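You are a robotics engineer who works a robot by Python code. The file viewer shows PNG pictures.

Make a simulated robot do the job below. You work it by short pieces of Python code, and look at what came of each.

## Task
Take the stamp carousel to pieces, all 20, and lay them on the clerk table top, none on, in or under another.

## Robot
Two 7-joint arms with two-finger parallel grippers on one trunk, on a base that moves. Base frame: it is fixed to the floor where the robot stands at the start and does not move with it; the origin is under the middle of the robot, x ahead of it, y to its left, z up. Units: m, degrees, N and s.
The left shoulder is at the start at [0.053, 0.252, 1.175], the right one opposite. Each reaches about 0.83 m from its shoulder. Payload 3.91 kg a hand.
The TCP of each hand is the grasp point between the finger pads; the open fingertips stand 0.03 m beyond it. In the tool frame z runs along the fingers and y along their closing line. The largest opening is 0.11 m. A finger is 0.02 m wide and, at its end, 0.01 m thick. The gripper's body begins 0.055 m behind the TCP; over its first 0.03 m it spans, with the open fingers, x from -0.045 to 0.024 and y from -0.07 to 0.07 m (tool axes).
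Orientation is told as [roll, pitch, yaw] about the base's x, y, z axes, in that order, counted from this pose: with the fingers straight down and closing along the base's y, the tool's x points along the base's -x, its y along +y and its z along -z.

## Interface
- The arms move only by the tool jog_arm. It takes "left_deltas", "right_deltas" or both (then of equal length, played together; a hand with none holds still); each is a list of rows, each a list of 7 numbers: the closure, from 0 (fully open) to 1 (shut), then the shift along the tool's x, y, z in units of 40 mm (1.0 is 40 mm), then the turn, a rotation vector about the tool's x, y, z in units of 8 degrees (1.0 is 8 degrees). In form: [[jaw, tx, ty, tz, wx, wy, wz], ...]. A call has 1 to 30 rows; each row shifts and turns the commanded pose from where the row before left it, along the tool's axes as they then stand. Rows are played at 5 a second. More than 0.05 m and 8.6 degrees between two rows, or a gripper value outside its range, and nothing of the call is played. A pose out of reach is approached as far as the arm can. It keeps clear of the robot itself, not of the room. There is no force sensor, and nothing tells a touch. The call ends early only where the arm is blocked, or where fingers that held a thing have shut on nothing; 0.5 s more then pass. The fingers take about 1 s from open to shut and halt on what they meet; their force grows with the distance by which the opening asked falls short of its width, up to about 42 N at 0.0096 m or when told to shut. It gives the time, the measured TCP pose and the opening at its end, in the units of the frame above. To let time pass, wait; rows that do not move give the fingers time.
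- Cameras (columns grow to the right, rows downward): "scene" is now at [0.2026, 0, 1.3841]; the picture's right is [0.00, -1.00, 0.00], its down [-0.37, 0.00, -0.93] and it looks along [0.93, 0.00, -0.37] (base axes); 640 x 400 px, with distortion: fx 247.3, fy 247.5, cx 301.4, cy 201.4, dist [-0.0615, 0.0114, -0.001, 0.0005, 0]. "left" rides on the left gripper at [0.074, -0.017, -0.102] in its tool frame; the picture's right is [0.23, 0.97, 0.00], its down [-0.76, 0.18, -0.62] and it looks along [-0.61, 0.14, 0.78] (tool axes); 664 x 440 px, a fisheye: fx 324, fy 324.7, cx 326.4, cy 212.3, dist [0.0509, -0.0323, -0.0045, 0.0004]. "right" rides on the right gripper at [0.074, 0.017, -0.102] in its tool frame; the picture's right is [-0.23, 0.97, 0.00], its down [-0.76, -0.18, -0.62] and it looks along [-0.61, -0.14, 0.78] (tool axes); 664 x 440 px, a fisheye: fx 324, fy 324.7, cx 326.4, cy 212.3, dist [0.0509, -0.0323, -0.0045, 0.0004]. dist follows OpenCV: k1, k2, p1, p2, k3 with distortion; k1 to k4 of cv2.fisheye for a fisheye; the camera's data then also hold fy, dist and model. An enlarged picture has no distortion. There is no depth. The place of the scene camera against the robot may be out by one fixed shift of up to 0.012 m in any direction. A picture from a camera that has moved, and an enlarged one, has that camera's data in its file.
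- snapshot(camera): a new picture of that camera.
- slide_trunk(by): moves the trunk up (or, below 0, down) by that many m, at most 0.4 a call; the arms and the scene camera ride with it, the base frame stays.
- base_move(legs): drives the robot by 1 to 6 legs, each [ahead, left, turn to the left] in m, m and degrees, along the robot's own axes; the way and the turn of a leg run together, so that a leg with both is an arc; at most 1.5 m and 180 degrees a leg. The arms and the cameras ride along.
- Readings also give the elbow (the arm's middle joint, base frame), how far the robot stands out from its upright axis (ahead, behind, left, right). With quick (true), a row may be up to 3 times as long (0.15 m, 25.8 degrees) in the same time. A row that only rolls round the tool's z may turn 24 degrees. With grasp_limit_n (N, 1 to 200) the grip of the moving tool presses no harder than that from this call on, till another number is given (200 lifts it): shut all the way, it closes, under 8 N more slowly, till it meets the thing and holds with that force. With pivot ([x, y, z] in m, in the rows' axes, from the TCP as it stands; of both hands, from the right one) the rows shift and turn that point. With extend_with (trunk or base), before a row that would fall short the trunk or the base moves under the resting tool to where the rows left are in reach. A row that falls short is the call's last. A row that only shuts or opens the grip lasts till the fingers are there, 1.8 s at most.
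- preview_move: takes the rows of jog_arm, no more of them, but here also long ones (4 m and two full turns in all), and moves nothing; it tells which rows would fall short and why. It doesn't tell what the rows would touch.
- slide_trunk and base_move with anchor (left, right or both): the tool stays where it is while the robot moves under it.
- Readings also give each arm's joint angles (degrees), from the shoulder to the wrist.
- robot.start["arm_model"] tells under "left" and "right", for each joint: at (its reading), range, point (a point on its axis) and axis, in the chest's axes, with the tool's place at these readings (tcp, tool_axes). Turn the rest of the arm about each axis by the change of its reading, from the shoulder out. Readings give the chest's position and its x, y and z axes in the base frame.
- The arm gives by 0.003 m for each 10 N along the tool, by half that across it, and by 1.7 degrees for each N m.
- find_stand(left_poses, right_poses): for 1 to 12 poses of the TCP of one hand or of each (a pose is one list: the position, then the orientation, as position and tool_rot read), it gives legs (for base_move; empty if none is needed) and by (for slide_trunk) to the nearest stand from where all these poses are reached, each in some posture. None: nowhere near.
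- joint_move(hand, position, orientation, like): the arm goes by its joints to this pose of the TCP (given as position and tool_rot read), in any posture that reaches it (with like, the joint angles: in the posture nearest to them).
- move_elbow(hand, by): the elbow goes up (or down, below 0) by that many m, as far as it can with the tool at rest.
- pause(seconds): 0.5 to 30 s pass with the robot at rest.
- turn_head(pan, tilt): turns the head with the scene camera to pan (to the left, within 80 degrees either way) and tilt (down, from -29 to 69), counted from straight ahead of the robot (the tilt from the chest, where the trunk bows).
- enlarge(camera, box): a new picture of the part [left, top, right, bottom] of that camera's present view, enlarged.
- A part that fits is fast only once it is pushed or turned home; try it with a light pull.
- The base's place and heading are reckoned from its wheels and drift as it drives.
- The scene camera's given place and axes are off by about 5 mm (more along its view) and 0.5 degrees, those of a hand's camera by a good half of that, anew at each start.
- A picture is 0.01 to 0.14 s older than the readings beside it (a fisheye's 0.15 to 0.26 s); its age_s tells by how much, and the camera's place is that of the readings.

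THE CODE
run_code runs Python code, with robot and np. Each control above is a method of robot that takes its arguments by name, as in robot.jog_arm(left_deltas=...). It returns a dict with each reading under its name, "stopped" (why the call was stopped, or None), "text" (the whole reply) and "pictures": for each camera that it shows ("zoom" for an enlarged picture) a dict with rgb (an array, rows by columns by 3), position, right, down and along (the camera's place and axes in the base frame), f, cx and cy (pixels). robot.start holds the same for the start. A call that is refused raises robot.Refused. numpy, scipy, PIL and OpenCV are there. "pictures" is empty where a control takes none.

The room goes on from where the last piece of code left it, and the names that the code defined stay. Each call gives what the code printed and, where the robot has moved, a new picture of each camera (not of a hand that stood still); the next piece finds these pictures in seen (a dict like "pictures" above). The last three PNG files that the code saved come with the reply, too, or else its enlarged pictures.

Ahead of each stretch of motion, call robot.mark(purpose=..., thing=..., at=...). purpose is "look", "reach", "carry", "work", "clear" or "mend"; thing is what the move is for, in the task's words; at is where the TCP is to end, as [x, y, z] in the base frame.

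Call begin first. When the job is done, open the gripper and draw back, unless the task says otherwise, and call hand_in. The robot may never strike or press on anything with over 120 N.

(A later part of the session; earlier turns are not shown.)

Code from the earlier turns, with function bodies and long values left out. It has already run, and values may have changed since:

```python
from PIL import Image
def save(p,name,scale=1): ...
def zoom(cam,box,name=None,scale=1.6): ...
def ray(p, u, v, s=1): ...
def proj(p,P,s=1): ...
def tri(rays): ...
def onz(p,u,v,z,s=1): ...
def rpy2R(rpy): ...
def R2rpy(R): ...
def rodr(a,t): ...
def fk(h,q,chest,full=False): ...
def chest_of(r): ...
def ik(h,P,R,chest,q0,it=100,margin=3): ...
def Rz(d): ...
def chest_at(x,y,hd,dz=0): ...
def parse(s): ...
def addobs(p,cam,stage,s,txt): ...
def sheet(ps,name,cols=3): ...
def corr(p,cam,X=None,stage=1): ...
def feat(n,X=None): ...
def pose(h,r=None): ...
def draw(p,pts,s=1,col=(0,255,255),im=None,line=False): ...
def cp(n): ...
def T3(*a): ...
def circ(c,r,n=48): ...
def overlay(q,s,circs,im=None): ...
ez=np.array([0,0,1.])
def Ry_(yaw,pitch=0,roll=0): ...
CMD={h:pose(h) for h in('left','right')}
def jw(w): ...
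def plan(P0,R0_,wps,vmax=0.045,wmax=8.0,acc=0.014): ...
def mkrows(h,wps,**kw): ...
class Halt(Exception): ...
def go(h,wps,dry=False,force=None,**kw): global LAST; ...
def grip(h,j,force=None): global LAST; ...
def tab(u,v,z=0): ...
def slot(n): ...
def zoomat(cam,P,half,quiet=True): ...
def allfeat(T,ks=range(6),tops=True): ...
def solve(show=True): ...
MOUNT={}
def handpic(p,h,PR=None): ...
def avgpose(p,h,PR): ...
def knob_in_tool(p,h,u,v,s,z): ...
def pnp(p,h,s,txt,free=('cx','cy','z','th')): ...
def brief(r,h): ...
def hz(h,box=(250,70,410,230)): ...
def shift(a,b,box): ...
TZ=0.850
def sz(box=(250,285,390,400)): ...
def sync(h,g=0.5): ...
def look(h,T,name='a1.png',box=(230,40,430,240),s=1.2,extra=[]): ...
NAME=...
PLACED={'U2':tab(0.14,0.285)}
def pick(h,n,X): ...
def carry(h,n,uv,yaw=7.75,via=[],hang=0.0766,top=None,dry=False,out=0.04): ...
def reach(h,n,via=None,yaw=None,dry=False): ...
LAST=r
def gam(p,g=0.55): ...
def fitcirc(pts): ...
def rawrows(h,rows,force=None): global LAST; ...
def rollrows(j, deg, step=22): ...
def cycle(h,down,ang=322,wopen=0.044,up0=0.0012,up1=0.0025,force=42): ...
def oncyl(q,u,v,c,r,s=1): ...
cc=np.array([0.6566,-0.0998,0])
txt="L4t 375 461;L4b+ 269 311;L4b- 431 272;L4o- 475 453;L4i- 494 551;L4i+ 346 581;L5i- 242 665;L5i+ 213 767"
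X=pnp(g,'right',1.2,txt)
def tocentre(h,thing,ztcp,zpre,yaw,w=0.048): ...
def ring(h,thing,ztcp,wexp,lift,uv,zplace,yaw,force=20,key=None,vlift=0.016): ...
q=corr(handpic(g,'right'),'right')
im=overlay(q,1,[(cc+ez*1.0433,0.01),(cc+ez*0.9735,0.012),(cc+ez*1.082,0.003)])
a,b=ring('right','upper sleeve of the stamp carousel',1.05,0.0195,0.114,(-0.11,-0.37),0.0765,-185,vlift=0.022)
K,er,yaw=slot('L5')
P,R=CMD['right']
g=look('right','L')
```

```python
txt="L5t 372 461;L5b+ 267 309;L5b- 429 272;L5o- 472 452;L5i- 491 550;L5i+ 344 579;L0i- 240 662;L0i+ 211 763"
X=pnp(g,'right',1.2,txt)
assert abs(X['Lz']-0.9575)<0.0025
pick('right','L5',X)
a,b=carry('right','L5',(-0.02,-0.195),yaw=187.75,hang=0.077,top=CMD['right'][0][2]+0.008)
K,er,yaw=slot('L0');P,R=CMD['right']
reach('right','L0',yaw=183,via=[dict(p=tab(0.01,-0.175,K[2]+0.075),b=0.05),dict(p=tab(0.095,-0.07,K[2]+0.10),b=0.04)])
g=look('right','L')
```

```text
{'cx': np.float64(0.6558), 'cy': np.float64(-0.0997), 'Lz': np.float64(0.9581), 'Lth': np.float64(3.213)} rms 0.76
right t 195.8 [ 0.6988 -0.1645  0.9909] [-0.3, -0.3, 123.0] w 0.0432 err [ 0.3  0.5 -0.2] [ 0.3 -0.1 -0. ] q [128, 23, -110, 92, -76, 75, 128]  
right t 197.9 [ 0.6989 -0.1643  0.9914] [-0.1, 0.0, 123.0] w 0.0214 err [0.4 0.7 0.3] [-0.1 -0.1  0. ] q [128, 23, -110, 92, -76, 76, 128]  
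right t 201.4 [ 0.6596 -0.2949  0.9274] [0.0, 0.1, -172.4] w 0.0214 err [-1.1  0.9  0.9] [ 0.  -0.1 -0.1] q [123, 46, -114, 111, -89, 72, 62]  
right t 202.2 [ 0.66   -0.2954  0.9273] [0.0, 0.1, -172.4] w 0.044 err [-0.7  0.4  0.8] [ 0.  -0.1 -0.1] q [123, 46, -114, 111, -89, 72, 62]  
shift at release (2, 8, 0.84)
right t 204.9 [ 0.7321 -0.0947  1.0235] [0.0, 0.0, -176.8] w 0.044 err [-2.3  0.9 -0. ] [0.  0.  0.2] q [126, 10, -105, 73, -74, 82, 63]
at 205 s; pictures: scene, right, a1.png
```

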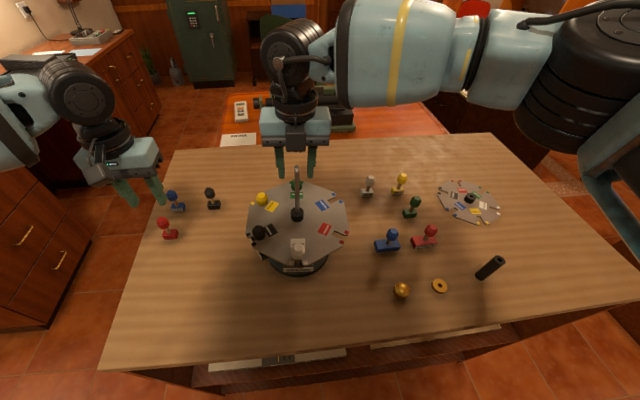

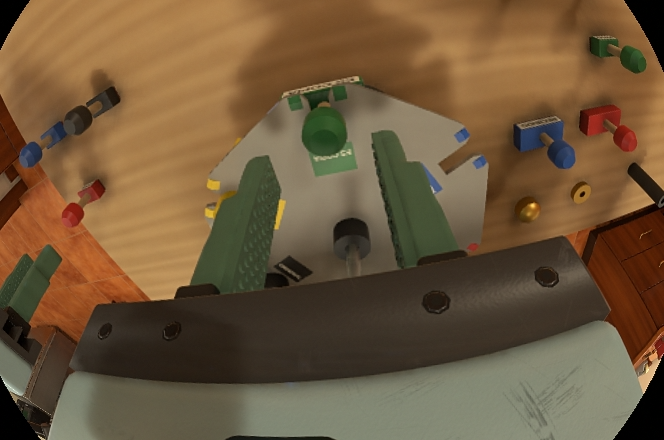

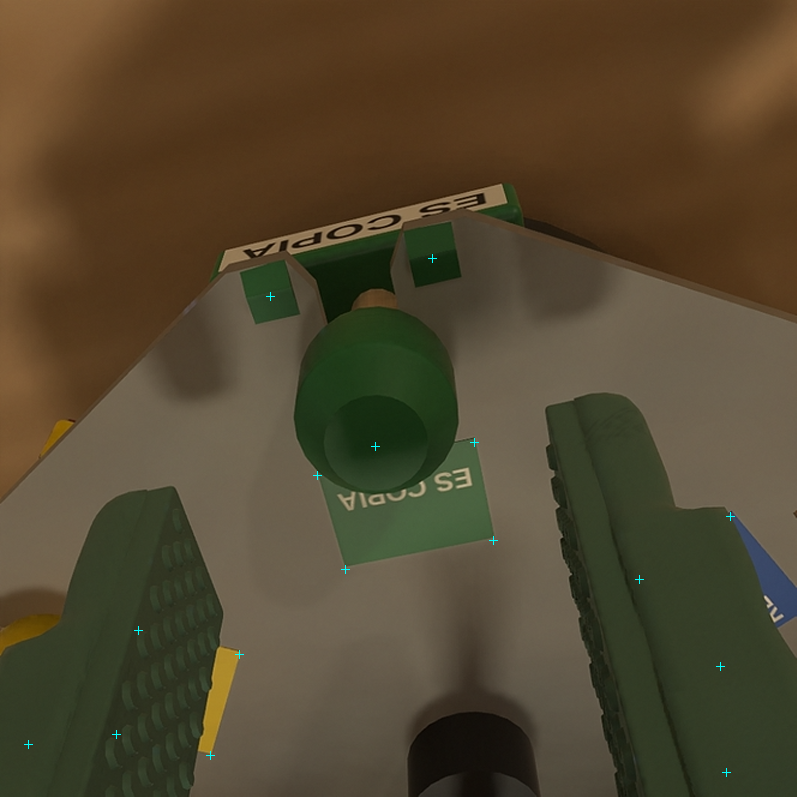

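```python
txt="L0t 376 442;L0b+ 270 293;L0b- 433 255;L0o- 475 437;L0i- 495 537;L0i+ 346 567;L1i- 240 651;L1i+ 210 753"
X=pnp(g,'right',1.2,txt)
assert abs(X['Lz']-0.9575)<0.0025
pick('right','L0',X);z=CMD['right'][0][2]
a,b=carry('right','L0',(0.06,-0.195),yaw=187.75,hang=0.077,top=z+0.01,via=[dict(p=tab(0.12,-0.085,z+0.01),b=0.04)])
go('right',[dict(p=CMD['right'][0]+ez*0.07)])
K,er,yaw=slot('L3')
robot.mark(purpose='reach',thing=NAME['L3'],at=(K+ez*0.033).tolist())
sync('left',0.4)
go('left',[dict(p=tab(-0.07,0.12,1.055),b=0.06),dict(p=K+ez*0.10,R=Ry_(yaw),b=0.04),dict(p=K+ez*0.066)]);sync('left',0.4)
g=look('left','L')
```

```text
{'cx': np.float64(0.657), 'cy': np.float64(-0.1), 'Lz': np.float64(0.9575), 'Lth': np.float64(3.0675)} rms 0.7
right t 206.0 [ 0.7347 -0.0959  0.9913] [0.0, 0.0, -176.8] w 0.044 err [-0.2 -0.1  0.8] [0.  0.  0.1] q [123, 10, -106, 72, -76, 80, 63]  
right t 208.0 [ 0.7347 -0.0959  0.9911] [0.0, 0.0, -176.8] w 0.0218 err [-0.2 -0.1  0.6] [0.  0.  0.1] q [123, 10, -106, 72, -76, 80, 63]  
right t 211.0 [ 0.7407 -0.2845  0.9271] [-0.2, -0.2, -172.3] w 0.0218 err [0.8 0.5 0.6] [ 0.2  0.2 -0.1] q [121, 37, -111, 90, -83, 73, 50]  
right t 211.6 [ 0.7405 -0.283   0.9253] [-0.2, -0.1, -172.3] w 0.0437 err [ 0.6  2.  -1.2] [ 0.2  0.1 -0.1] q [121, 37, -112, 90, -84, 73, 50]  
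shift at release (-1, 6, 0.82)
right t 213.0 [ 0.7391 -0.2854  0.9952] [-0.2, -0.2, -172.3] w 0.0437 err [-1.1 -1.2 -0.8] [ 0.1  0.2 -0. ] q [127, 38, -109, 91, -78, 80, 49]  
left t 215.5 [ 0.5788 -0.1036  1.0234] [-0.1, 0.3, 3.1] w 0.0437 err [ 0.2  0.2 -0.1] [-0.1  0.3  0.1] q [123, 11, -95, 103, 100, -85, 88]
at 216 s; pictures: scene, right, left, a1.png
```

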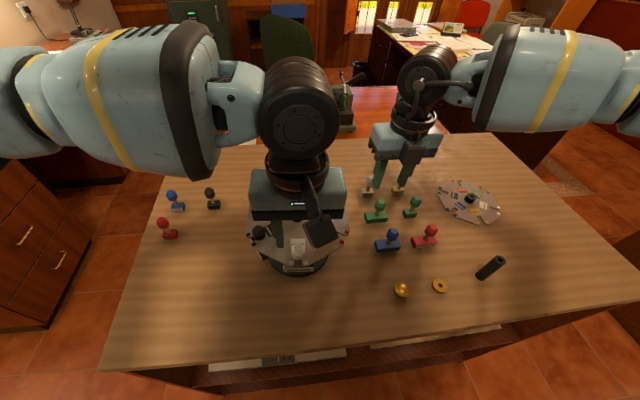

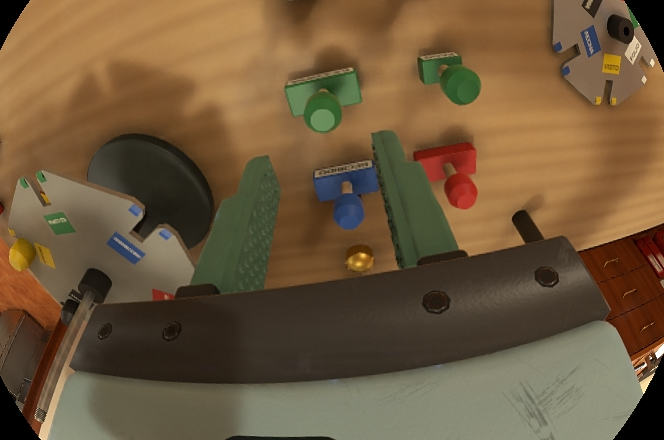

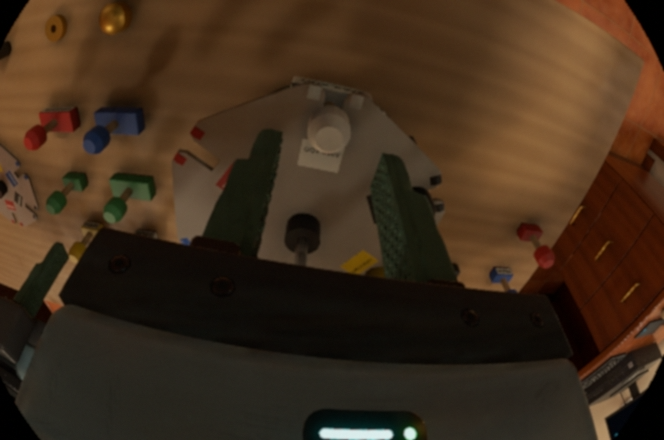

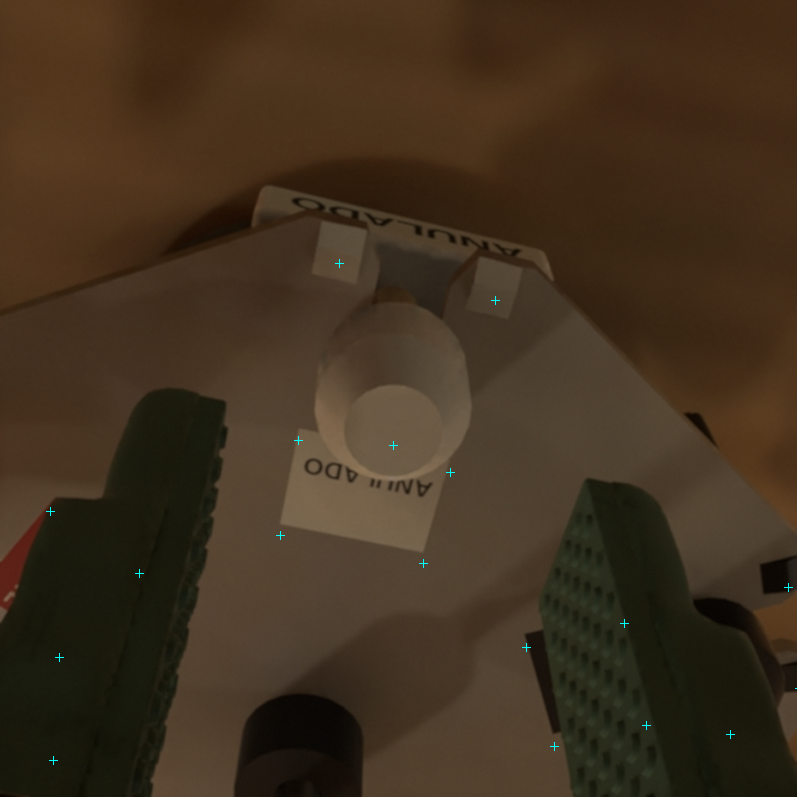

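```python
txt="L3t 393 431;L3b+ 339 252;L3b- 494 288;L3o+ 299 428;L3i+ 280 524;L3i- 423 552;L2i+ 525 634;L2i- 554 734"
X=pnp(g,'left',1.2,txt)
assert abs(X['Lz']-0.9575)<0.004
X['Lz']=0.9575
pick('left','L3',X);z=CMD['left'][0][2]
a,b=carry('left','L3',(-0.02,0.285),hang=0.077,top=z+0.01,via=[dict(p=tab(-0.12,0.10,z+0.01),b=0.05)])
K,er,yaw=slot('L2');P,R=CMD['left']
reach('left','L2',via=[dict(p=np.r_[P[:2]*0.85+K[:2]*0.15,K[2]+0.08],b=0.06)])
g=look('left','L')
```

```text
{'cx': np.float64(0.6557), 'cy': np.float64(-0.0998), 'Lz': np.float64(0.9551), 'Lth': np.float64(3.1137)} rms 0.39
left t 216.6 [ 0.5774 -0.1037  0.9904] [-0.2, 0.3, 3.1] w 0.0437 err [-0.4  0.4 -0.1] [-0.2  0.2  0.1] q [120, 11, -97, 103, 96, -83, 89]  
left t 218.9 [ 0.5772 -0.1037  0.9903] [-0.2, 0.3, 3.1] w 0.0216 err [-0.6  0.4 -0.2] [-0.2  0.2  0.1] q [120, 11, -97, 104, 96, -83, 89]  
left t 222.2 [0.5957 0.1798 0.9284] [0.2, 0.0, 7.6] w 0.0217 err [-0.3  0.   1.9] [ 0.2  0.  -0.1] q [116, 54, -104, 113, 87, -79, 61]  
left t 222.8 [0.596  0.1806 0.9268] [0.2, -0.1, 7.6] w 0.0438 err [0.  0.8 0.3] [ 0.2 -0.1 -0.1] q [116, 53, -104, 113, 87, -78, 61]  
shift at release (0, 5, 0.9)
left t 225.9 [ 0.6166 -0.0348  1.0237] [-0.1, -0.2, -56.9] w 0.0438 err [ 2.6 -0.5  0.2] [-0.2 -0.   0.1] q [122, 21, -95, 102, 99, -87, 18]
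at 226 s; pictures: scene, left, a1.png
```

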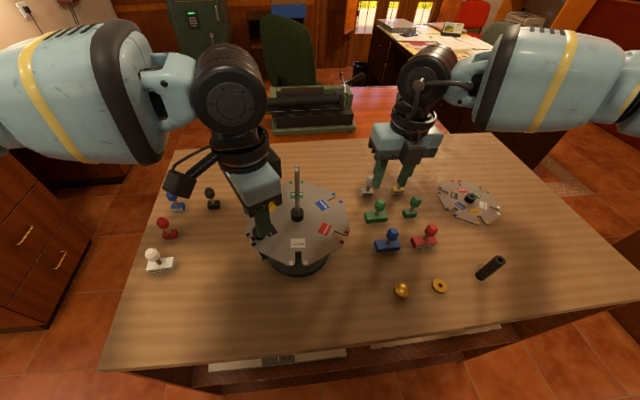

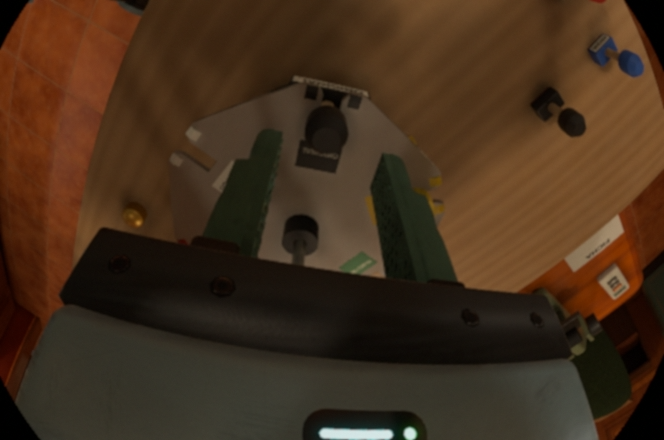

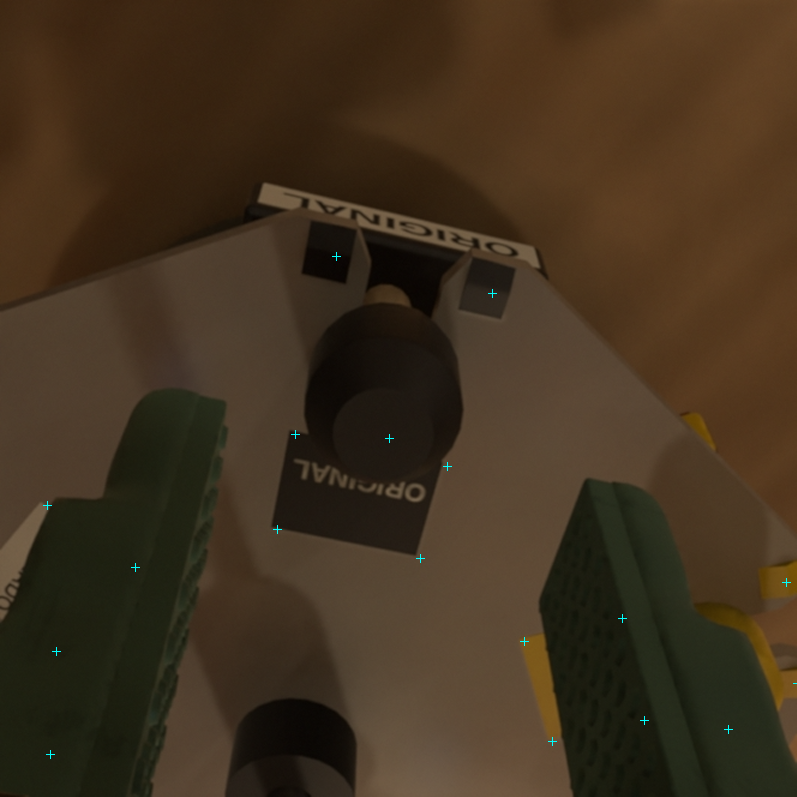

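```python
txt="L2t 384 435;L2b+ 329 252;L2b- 487 289;L2o+ 289 430;L2i+ 271 527;L2i- 416 556;L1i+ 520 638;L1i- 549 739;L3o- 41 503"
X=pnp(g,'left',1.2,txt)
assert abs(X['Lz']-0.9575)<0.004
X['Lz']=0.9575
pick('left','L2',X);z=CMD['left'][0][2]
a,b=carry('left','L2',(-0.025,0.195),yaw=-82.25,hang=0.077,top=z+0.008)
K,er,yaw=slot('L1');P,R=CMD['left']
reach('left','L1',yaw=-117,via=[dict(p=np.r_[P[:2]*0.9+K[:2]*0.1,K[2]+0.085],b=0.045)])
g=look('left','L')
```

```text
{'cx': np.float64(0.6556), 'cy': np.float64(-0.0997), 'Lz': np.float64(0.9579), 'Lth': np.float64(3.1325)} rms 0.51
left t 227.0 [ 0.6124 -0.0336  0.9919] [-0.1, -0.2, -56.9] w 0.0438 err [-0.5  0.8  1.4] [-0.1 -0.   0.1] q [119, 21, -96, 104, 95, -84, 19]  
left t 229.3 [ 0.6123 -0.0337  0.992 ] [-0.1, -0.2, -56.9] w 0.0219 err [-0.6  0.7  1.5] [-0.1 -0.   0.1] q [119, 21, -96, 104, 95, -84, 19]  
left t 231.9 [0.6043 0.0904 0.929 ] [0.2, 0.1, -82.0] w 0.0219 err [1.2 0.5 2.5] [ 0.1 -0.2  0.2] q [114, 40, -101, 112, 87, -80, -17]  
left t 232.5 [0.6036 0.0908 0.9252] [0.2, 0.1, -82.0] w 0.0438 err [ 0.5  0.9 -1.3] [ 0.1 -0.2  0.2] q [114, 41, -101, 112, 86, -80, -17]  
shift at release (1, 6, 0.91)
left t 234.9 [ 0.6921 -0.0301  1.0252] [-0.4, 0.2, -116.9] w 0.0438 err [0.2 0.1 1.7] [0.4 0.3 0.1] q [120, 15, -93, 83, 97, -90, -55]
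at 235 s; pictures: scene, left, a1.png
```

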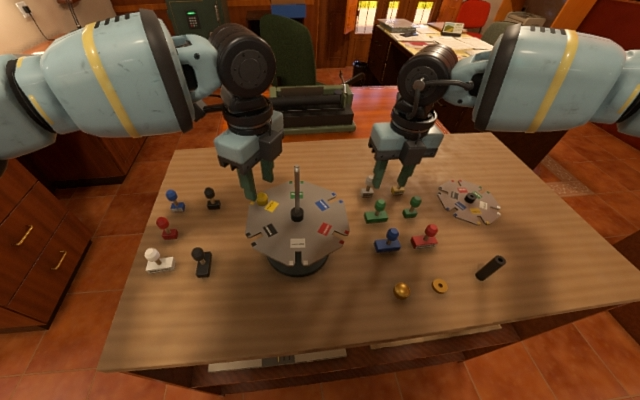

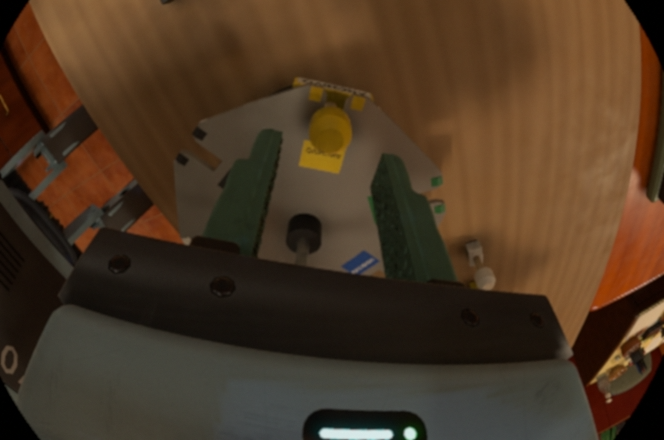

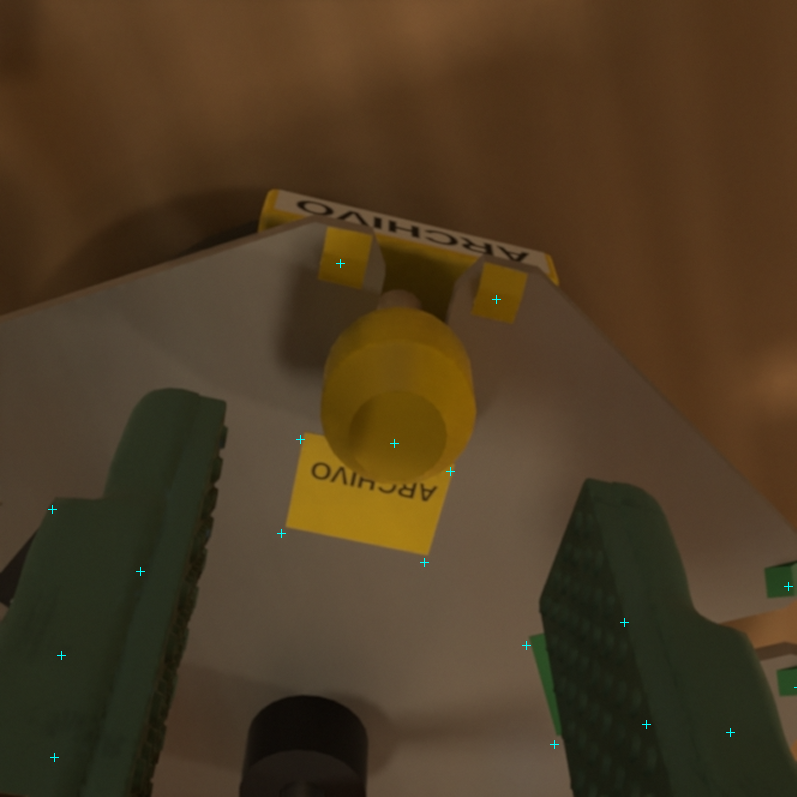

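```python
txt="L1t 398 435;L1b+ 344 258;L1b- 499 292;L1o+ 304 432;L1i+ 285 527;L1i- 428 555;L0i+ 529 636;L0i- 558 736"
X=pnp(g,'left',1.2,txt)
assert abs(X['Lz']-0.9575)<0.004
X['Lz']=0.9575
pick('left','L1',X);z=CMD['left'][0][2]
a,b=carry('left','L1',(0.065,0.195),yaw=-82.25,hang=0.077,top=z+0.006)
go('left',[dict(p=CMD['left'][0]+ez*0.04,b=0.01),dict(p=tab(0.04,0.235,1.02))])
def Rt(beta,alpha):
    a,b=np.radians(alpha),np.radians(beta)
    z=np.array([np.sin(a)*np.cos(b),np.sin(a)*np.sin(b),-np.cos(a)]);x=np.array([np.cos(a)*np.cos(b),np.cos(a)*np.sin(b),np.sin(a)])
    return np.stack([x,np.cross(z,x),z],1)
def tcp_for(corner,R): return np.array(corner)-R@np.array([-0.01,0,0.03])
ch=chest_of(LAST);q0=LAST['right_joint angles']
for beta in (20,45,70):
    q=q0
    for c,bb in [(cc+ez*0.96,beta),(cc+ez*1.10,beta),(cc+ez*1.15,beta),(tab(-0.07,-0.6,0.856),beta-40)]:
        R=Rt(bb,45);q,e=ik('right',tcp_for(c,R),R,ch,q);print(beta,c,q.round(0),round(e,4),fk('right',q,ch,True)[2][3])
v1=zoomat('left',cc+ez*0.92,60);v2=zoomat('right',cc+ez*0.92,60);sheet([gam(v1),gam(v2)],'a1.png',2)
```

```text
{'cx': np.float64(0.6574), 'cy': np.float64(-0.0998), 'Lz': np.float64(0.9554), 'Lth': np.float64(3.2375)} rms 0.58
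left t 236.0 [ 0.6919 -0.0305  0.9909] [-0.4, 0.2, -116.9] w 0.0438 err [-0.6 -0.3  0.4] [0.2 0.2 0.1] q [118, 15, -96, 84, 95, -86, -55]  
left t 238.1 [ 0.6918 -0.0304  0.9909] [-0.3, 0.2, -116.9] w 0.0219 err [-0.7 -0.2  0.4] [0.2 0.1 0.1] q [118, 15, -96, 84, 95, -86, -55]  
left t 241.2 [0.6908 0.1031 0.9272] [0.0, -0.2, -82.5] w 0.0219 err [-1.5  1.   0.7] [-0.2 -0.  -0.2] q [112, 33, -100, 90, 90, -80, -32]  
left t 241.7 [0.6908 0.1031 0.9272] [0.0, -0.2, -82.5] w 0.0439 err [-1.5  1.   0.7] [-0.2 -0.  -0.2] q [112, 33, -100, 90, 90, -80, -32]  
shift at release (0, 2, 0.77)
left t 243.4 [0.662  0.1373 1.021 ] [0.0, -0.3, -82.5] w 0.0439 err [-0.1 -1.   1. ] [-0.2 -0.  -0.1] q [121, 42, -96, 99, 96, -89, -32]  
20 [ 0.6566 -0.0998  0.96  ] [ 126.   21. -113.  126. -138.   74.  105.] 0.0 [ 0.5796 -0.4302  1.2376]
20 [ 0.6566 -0.0998  1.1   ] [ 141.   25. -101.  125. -114.   74.   93.] 0.0 [ 0.5465 -0.4523  1.321 ]
20 [ 0.6566 -0.0998  1.15  ] [ 146.   26.  -98.  121. -106.   75.   87.] 0.0 [ 0.5324 -0.4573  1.3438]
20 [ 0.6657 -0.7039  0.856 ] [ 131.  104. -133.  109. -146.   37.   64.] 0.0001 [ 0.2464 -0.7025  1.1394]
45 [ 0.6566 -0.0998  0.96  ] [ 120.   34. -109.  126. -138.   53.   74.] 0.0 [ 0.5624 -0.5021  1.2049]
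45 [ 0.6566 -0.0998  1.1   ] [ 138.   36. -101.  125. -110.   55.   63.] 0.0 [ 0.5353 -0.5113  1.2953]
45 [ 0.6566 -0.0998  1.15  ] [ 143.   36.  -98.  122. -100.   57.   57.] 0.0 [ 0.5232 -0.5121  1.3196]
45 [ 0.6657 -0.7039  0.856 ] [ 126.  105. -127.   99.  -94.   22.   -4.] 0.0001 [ 0.236  -0.7025  1.1438]
70 [ 0.6566 -0.0998  0.96  ] [ 117.   41. -105.  119. -111.   35.   25.] 0.0 [ 0.5471 -0.5352  1.1879]
70 [ 0.6566 -0.0998  1.1   ] [132.  41. -97. 118. -86.  45.  17.] 0.0 [ 0.5322 -0.5391  1.2618]
70 [ 0.6566 -0.0998  1.15  ] [136.  41. -93. 115. -78.  49.  14.] 0.0 [ 0.5267 -0.5362  1.2826]
70 [ 0.6657 -0.7039  0.856 ] [ 131.  100. -133.   83.  -43.   38.  -70.] 0.0 [ 0.2659 -0.7032  1.1455]
at 243 s; pictures: scene, left, a1.png
```

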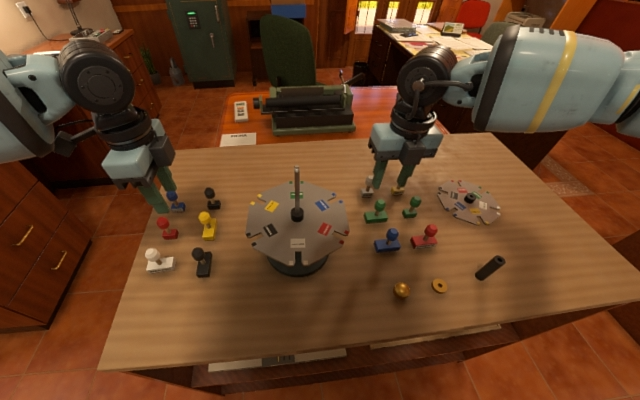

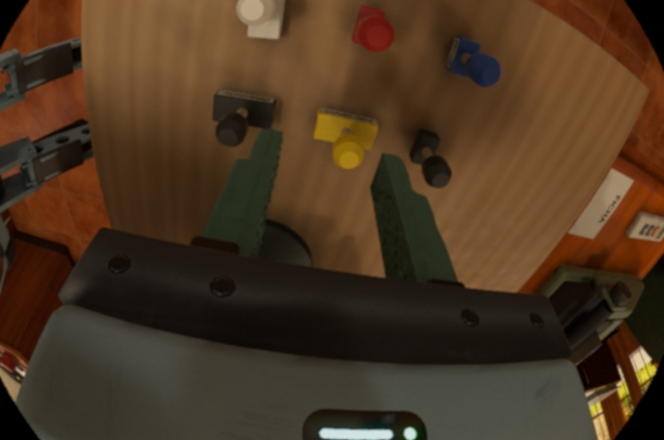

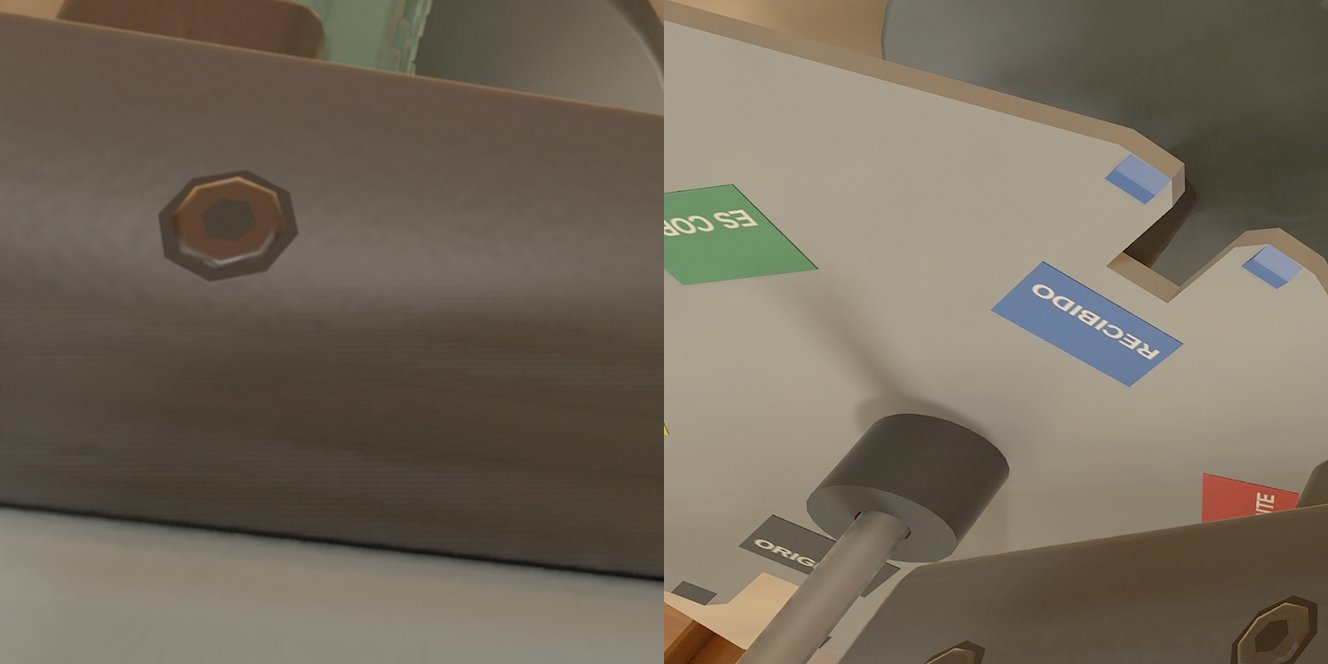

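```python
RG=Rt(60,50);eh=np.array([np.cos(np.radians(60)),np.sin(np.radians(60)),0])
G=tcp_for(cc+ez*(0.958+0.002),RG)
robot.mark(purpose='reach',thing='lower tier of the stamp carousel',at=G.tolist())
sync('right',0.3)
W=[dict(p=G-eh*0.10+ez*0.06,R=RG,b=0.05,j=jw(0.048)),dict(p=G-eh*0.03+ez*0.022,v=0.02)]
rows,PP,RR=go('right',W,dry=True)
def spindle_clear(PP,RR,h='right'):
    best=(9,None)
    S=cc+ez*np.linspace(0.87,1.083,40)[:,None]
    for i,(P,R) in enumerate(zip(PP,RR)):
        L=(S-P)@R
        d1=np.linalg.norm(np.maximum(0,np.maximum(np.array([-0.047,-0.08,-0.14])-L,L-np.array([0.027,0.08,-0.055]))),axis=1).min()
        d2=np.linalg.norm(L-(MOUNT[h][0]-0.01*MOUNT[h][3]),axis=1).min()-0.03
        best=min(best,(round(min(d1,d2)-0.004,4),i))
    return best
print(spindle_clear(PP,RR),spindle_clear([G],[RG]))
assert spindle_clear(PP,RR)[0]>0.015
go('right',W);sync('right',0.4)
g=hz('right',(230,20,430,220));q=corr(handpic(g,'right'),'right')
im=overlay(q,1.2,[(cc+ez*0.974,0.012)]);Image.fromarray(draw(q,[feat(n) for n in allfeat('L',tops=False)],1.2,im=im)).save('a1.png')
```

```text
16 rows every row is in reach
(np.float64(0.0662), 15) (np.float64(0.03), 0)
right t 247.1 [ 0.6343 -0.1405  1.0095] [0.0, 50.0, -119.8] w 0.0479 err [ 1.  -0.4  0.6] [ 0.  -0.   0.2] q [116, 48, -103, 130, -130, 40, 48]
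at 247 s; pictures: scene, right, a1.png
```

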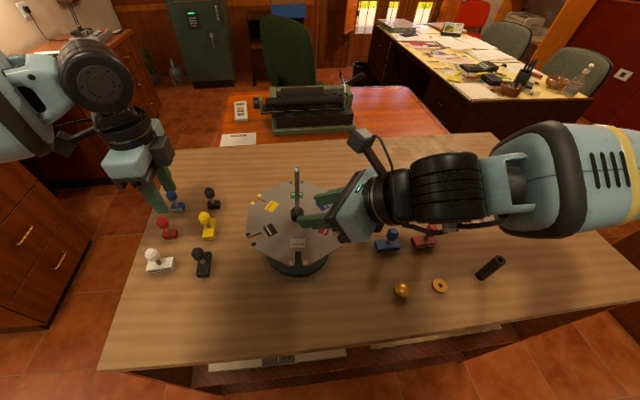

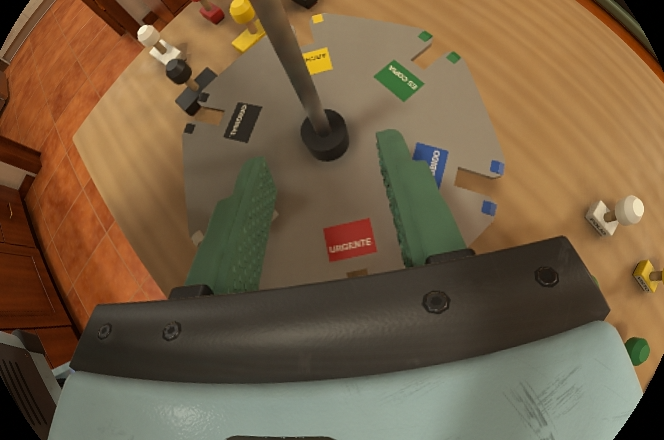

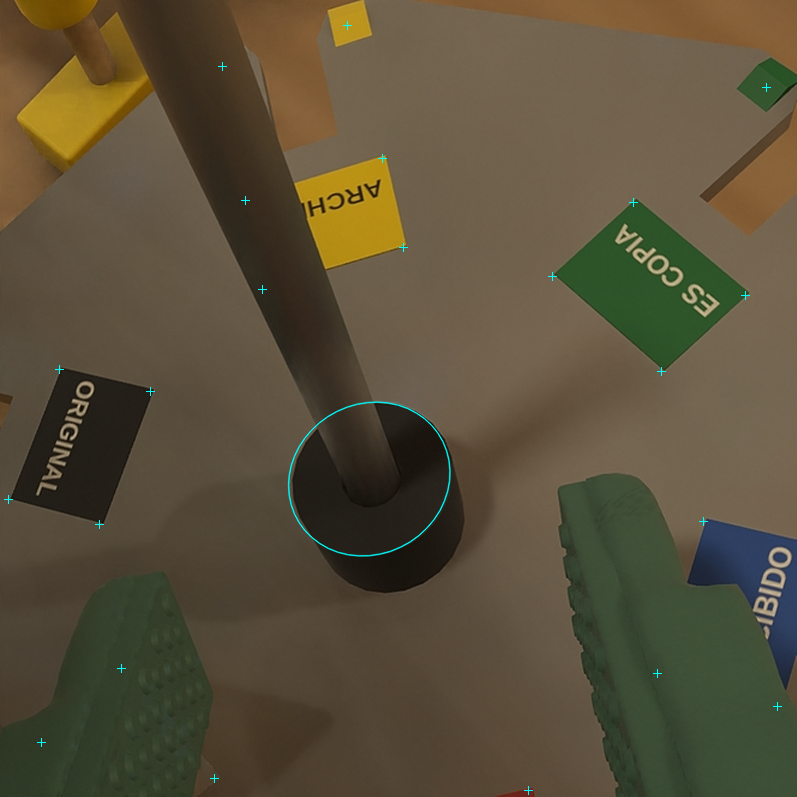

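```python
txt="L1o- 385 156;L1i- 406 245;L0o+ 636 199;L0i+ 555 274;L0i- 664 369;L0o- 749 293;L2o- 62 367;L2i- 153 389;L2i+ 103 523;L2o+ 11 497;L5i+ 706 518;L1b- 350 23;L0b+ 768 84"
X=pnp(g,'right',1.2,txt)
def tcp_for(corner,R): return np.array(corner)-R@np.array([-0.01,0,0.029])
G=tcp_for(np.array([X['cx'],X['cy'],X['Lz']+0.002]),RG)
go('right',[dict(p=G+ez*0.006-eh*0.004,b=0.004,v=0.015),dict(p=G,v=0.006)])
w=grip('right',1.0,force=35)
assert 0.02<w<0.026
a=hz('right',(200,40,450,290))
P,R=CMD['right'];DL=tab(-0.07,-0.60,TZ+0.004+0.002)
robot.mark(purpose='carry',thing='lower tier of the stamp carousel',at=tcp_for(DL,Rt(40,50)).tolist())
go('right',[dict(p=P+ez*0.145,v=0.018)])
b=hz('right',(200,40,450,290));sheet([a,b],'a1.png',2)
```

```text
{'cx': np.float64(0.6571), 'cy': np.float64(-0.0997), 'Lz': np.float64(0.9574), 'Lth': np.float64(3.0452)} rms 0.51
right t 248.6 [ 0.6497 -0.1126  0.9863] [-0.1, 50.0, -119.9] w 0.0479 err [0.5 0.8 0.6] [0.  0.1 0.1] q [113, 42, -103, 124, -134, 39, 50]  
right t 249.7 [ 0.6493 -0.1128  0.9869] [-0.3, 50.0, -119.9] w 0.0236 err [0.1 0.6 1.2] [0.1 0.2 0.2] q [113, 42, -103, 124, -134, 39, 50]  
right t 252.2 [ 0.6507 -0.1138  1.1315] [-0.2, 49.9, -119.8] w 0.0236 err [ 1.5 -0.4  0.8] [-0.   0.2  0.3] q [132, 42, -97, 124, -104, 44, 39]
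at 252 s; pictures: scene, right, a1.png
```

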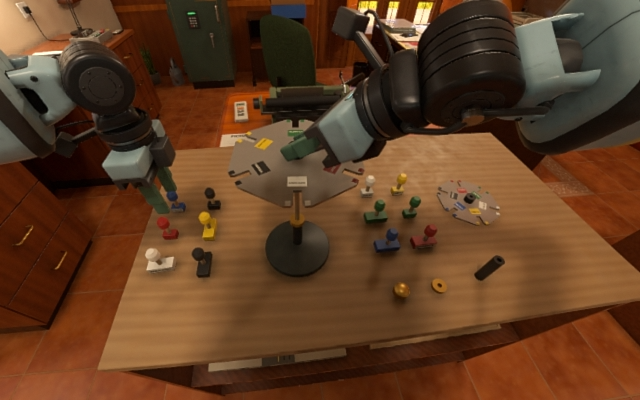

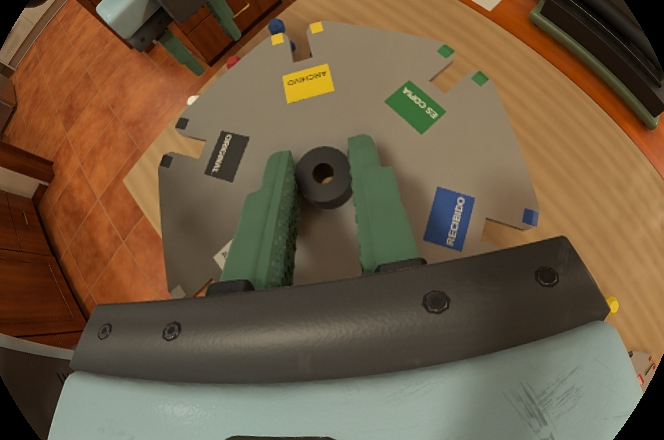

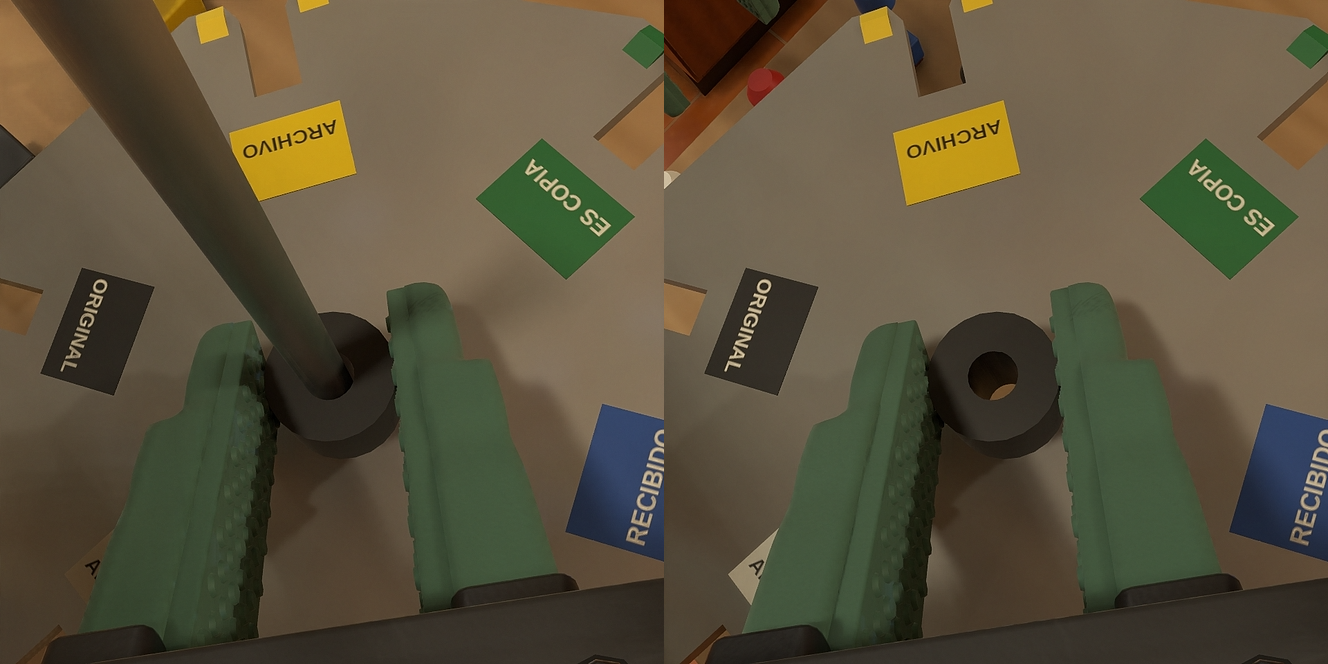

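```python
P,R=CMD['right'];RD=Rt(42,50);D=tcp_for(DL,RD)
W=[dict(p=np.r_[D[:2],P[2]-0.01],R=RD,b=0.12),dict(p=D+ez*0.016,b=0.003),dict(p=D,v=0.007)]
rows,PP,RR=go('right',W,dry=True)
q=LAST['right_joint angles']
for p_,r_ in list(zip(PP,RR))[::3]:
    q,e=ik('right',p_,r_,ch,q);print(p_,q.round(0),fk('right',q,ch,True)[2][3])
go('right',W)
a=hz('right',(200,40,450,290))
robot.mark(purpose='clear',thing='lower tier of the stamp carousel',at=(D+ez*0.04).tolist())
grip('right',jw(0.05));sync('right',0.4);PLACED['Ltier']=DL
b=hz('right',(200,40,450,290));print(shift(a,b,(220,90,370,210)))
t3=sz((255,205,340,280));t4=sz((270,212,324,250));sheet([gam(t3),gam(t4)],'a1.png',2)
```

```text
23 rows every row is in reach
[ 0.6493 -0.1201  1.1306] [ 132.   44.  -97.  125. -104.   44.   39.] [ 0.5257 -0.5504  1.2595]
[ 0.6501 -0.218   1.129 ] [134.  62. -99. 130. -96.  44.  26.] [ 0.4605 -0.628   1.2381]
[ 0.6511 -0.3507  1.1268] [135.  84. -99. 129. -79.  49.  -1.] [ 0.3556 -0.689   1.1969]
[ 0.6522 -0.4834  1.1246] [136.  98. -98. 118. -66.  58. -24.] [ 0.28   -0.7037  1.1661]
[ 0.6532 -0.616   1.1214] [137. 103. -97.  99. -59.  69. -43.] [ 0.2549 -0.704   1.1548]
[ 0.654  -0.7111  1.0435] [ 135.  103. -108.   81.  -52.   67.  -64.] [ 0.2559 -0.7038  1.1509]
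[ 0.654  -0.7144  0.9225] [ 134.   98. -131.   75.  -34.   53.  -86.] [ 0.2763 -0.703   1.1484]
[ 0.654  -0.7144  0.8874] [ 134.   95. -141.   72.  -22.   50.  -96.] [ 0.2951 -0.7016  1.1518]
right t 257.0 [ 0.654  -0.714   0.8845] [0.0, 50.1, -138.0] w 0.0236 err [-0.   0.4  2.2] [ 0.1 -0.1  0. ] q [123, 94, -132, 72, -19, 49, -97]  
right t 257.8 [ 0.6541 -0.7141  0.8846] [0.0, 50.1, -138.0] w 0.0497 err [0.1 0.3 2.3] [ 0.1 -0.1  0. ] q [123, 94, -132, 72, -19, 49, -97]  
(3, 9, 0.91)
at 258 s; pictures: scene, right, a1.png
```

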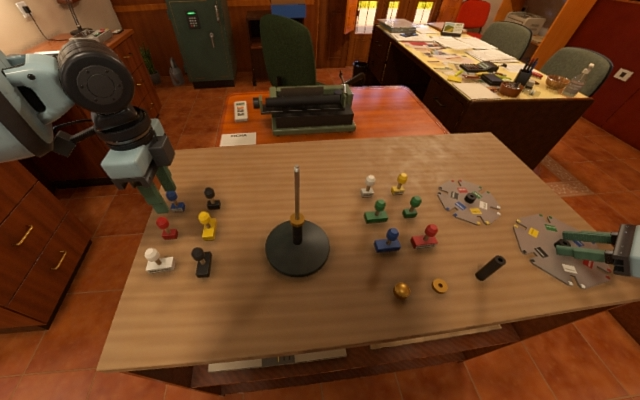

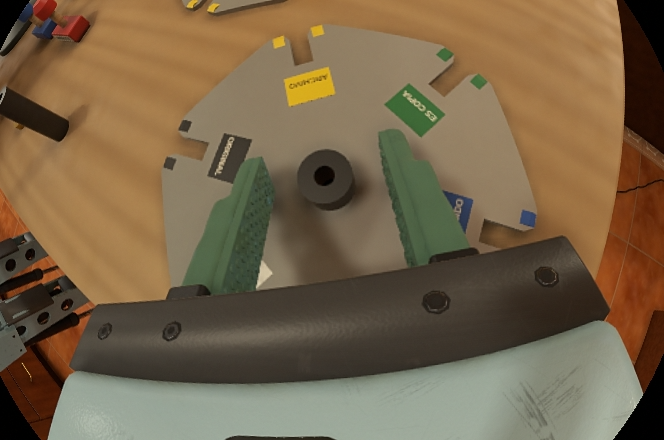

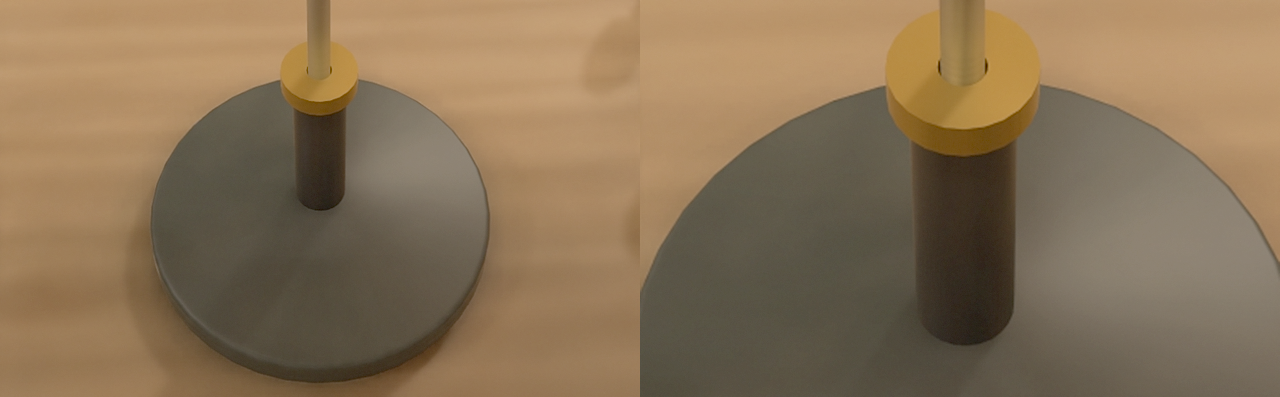

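```python
q=corr(t4,'scene')
print(oncyl(q,325,128,cc,0.014),oncyl(q,325,156,cc,0.014),oncyl(q,325,345,cc,0.01))
cc=np.array([0.6568,-0.0997,0])
G=tcp_for(cc+ez*0.946,RG);P,R=CMD['right']
robot.mark(purpose='reach',thing='lower brass washer of the stamp carousel',at=G.tolist())
W=[dict(p=P+ez*0.035,R=R,b=0.01),dict(p=np.r_[P[:2]*0.95+G[:2]*0.05,1.04],b=0.09),dict(p=G-eh*0.11+ez*0.06,R=RG,b=0.06,j=jw(0.05)),dict(p=G-eh*0.03+ez*0.016,v=0.02)]
rows,PP,RR=go('right',W,dry=True);print(PP[::3],spindle_clear(PP,RR))
go('right',W);sync('right',0.4)
g=hz('right',(250,60,410,220));q=corr(handpic(g,'right'),'right')
Image.fromarray(overlay(q,1.2,[(cc+ez*0.9535,0.014),(cc+ez*0.9455,0.014)])).save('a1.png')
```

```text
[ 0.6427 -0.1011  0.9484] [ 0.6427 -0.101   0.9399] [ 0.6466 -0.1005  0.8695]
21 rows every row is in reach
[[ 0.6541 -0.7143  0.8901]
 [ 0.6538 -0.6966  0.9878]
 [ 0.6411 -0.5833  1.0384]
 [ 0.6243 -0.4501  1.0362]
 [ 0.6075 -0.3169  1.0341]
 [ 0.6029 -0.2092  1.0245]
 [ 0.6227 -0.1587  1.0006]] (np.float64(0.0552), 20)
right t 262.4 [ 0.635  -0.1399  0.9874] [0.0, 49.8, -120.1] w 0.0497 err [ 1.1 -0.5 -0.9] [-0.2  0.1 -0.1] q [102, 48, -91, 129, -132, 45, 41]
at 262 s; pictures: scene, right, a1.png
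```

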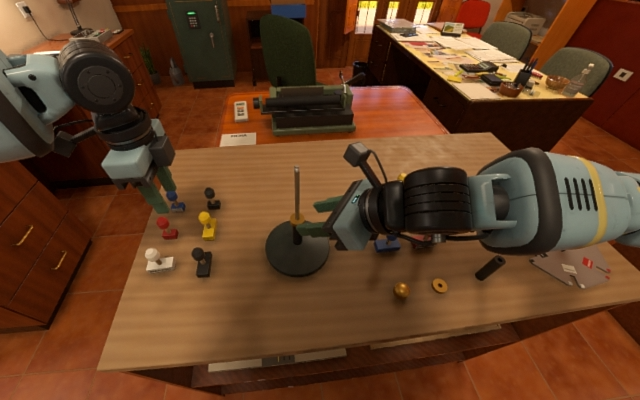

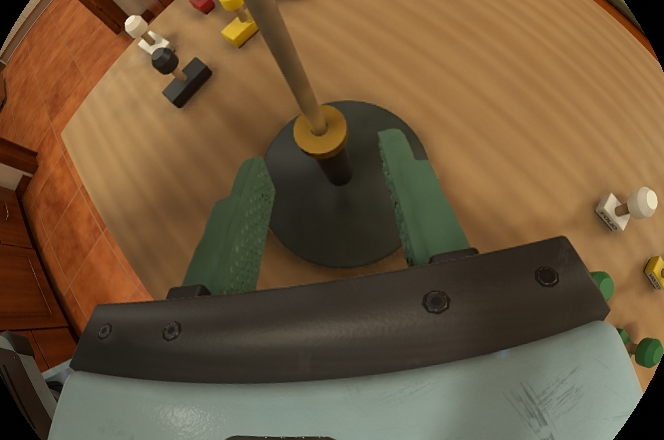

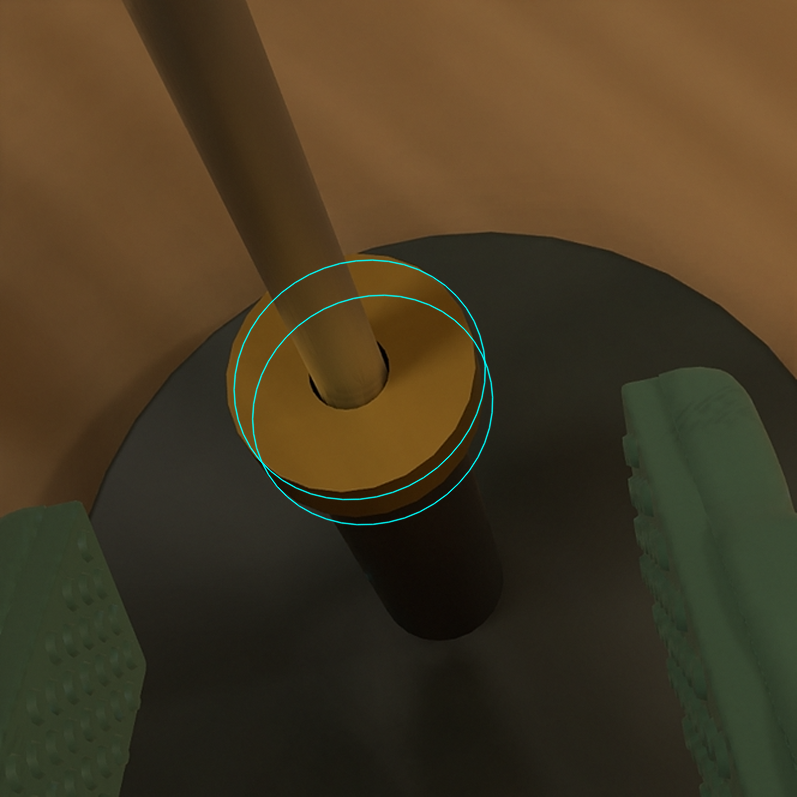

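```python
u,v=proj(q,cc+ez*0.9535,1.2)[0];d=onz(q,u-8.5,v-7,0.9535,1.2)-(cc+ez*0.9535);print(d)
P,R=CMD['right'];CMD['right']=(P-d,R)
go('right',[dict(p=G+ez*0.002-eh*0.006,b=0.004,v=0.015),dict(p=G,v=0.006)])
w=grip('right',1.0,force=15)
assert 0.023<w<0.030
a=hz('right')
P,R=CMD['right'];DW=tab(-0.115,0.06,TZ+0.001)
robot.mark(purpose='carry',thing='lower brass washer of the stamp carousel',at=tcp_for(DW,RG).tolist())
go('right',[dict(p=P+ez*0.155,v=0.02)])
b=hz('right');sheet([a,b],'a1.png',2)
```

```text
[-0.0002  0.0013  0.    ]
right t 263.5 [ 0.6487 -0.1119  0.9723] [-0.1, 49.9, -120.1] w 0.0497 err [-0.2  1.5 -0. ] [0.  0.1 0. ] q [101, 42, -92, 124, -134, 45, 42]  
right t 265.6 [ 0.6487 -0.1122  0.9727] [-0.1, 49.9, -120.1] w 0.0271 err [-0.2  1.2  0.4] [0.  0.1 0. ] q [101, 42, -92, 124, -134, 45, 42]  
right t 267.9 [ 0.6483 -0.112   1.1265] [0.0, 49.8, -120.1] w 0.0271 err [-0.6  1.4 -0.8] [-0.1  0.1 -0.1] q [120, 42, -84, 124, -107, 54, 37]
at 268 s; pictures: scene, right, a1.png
```

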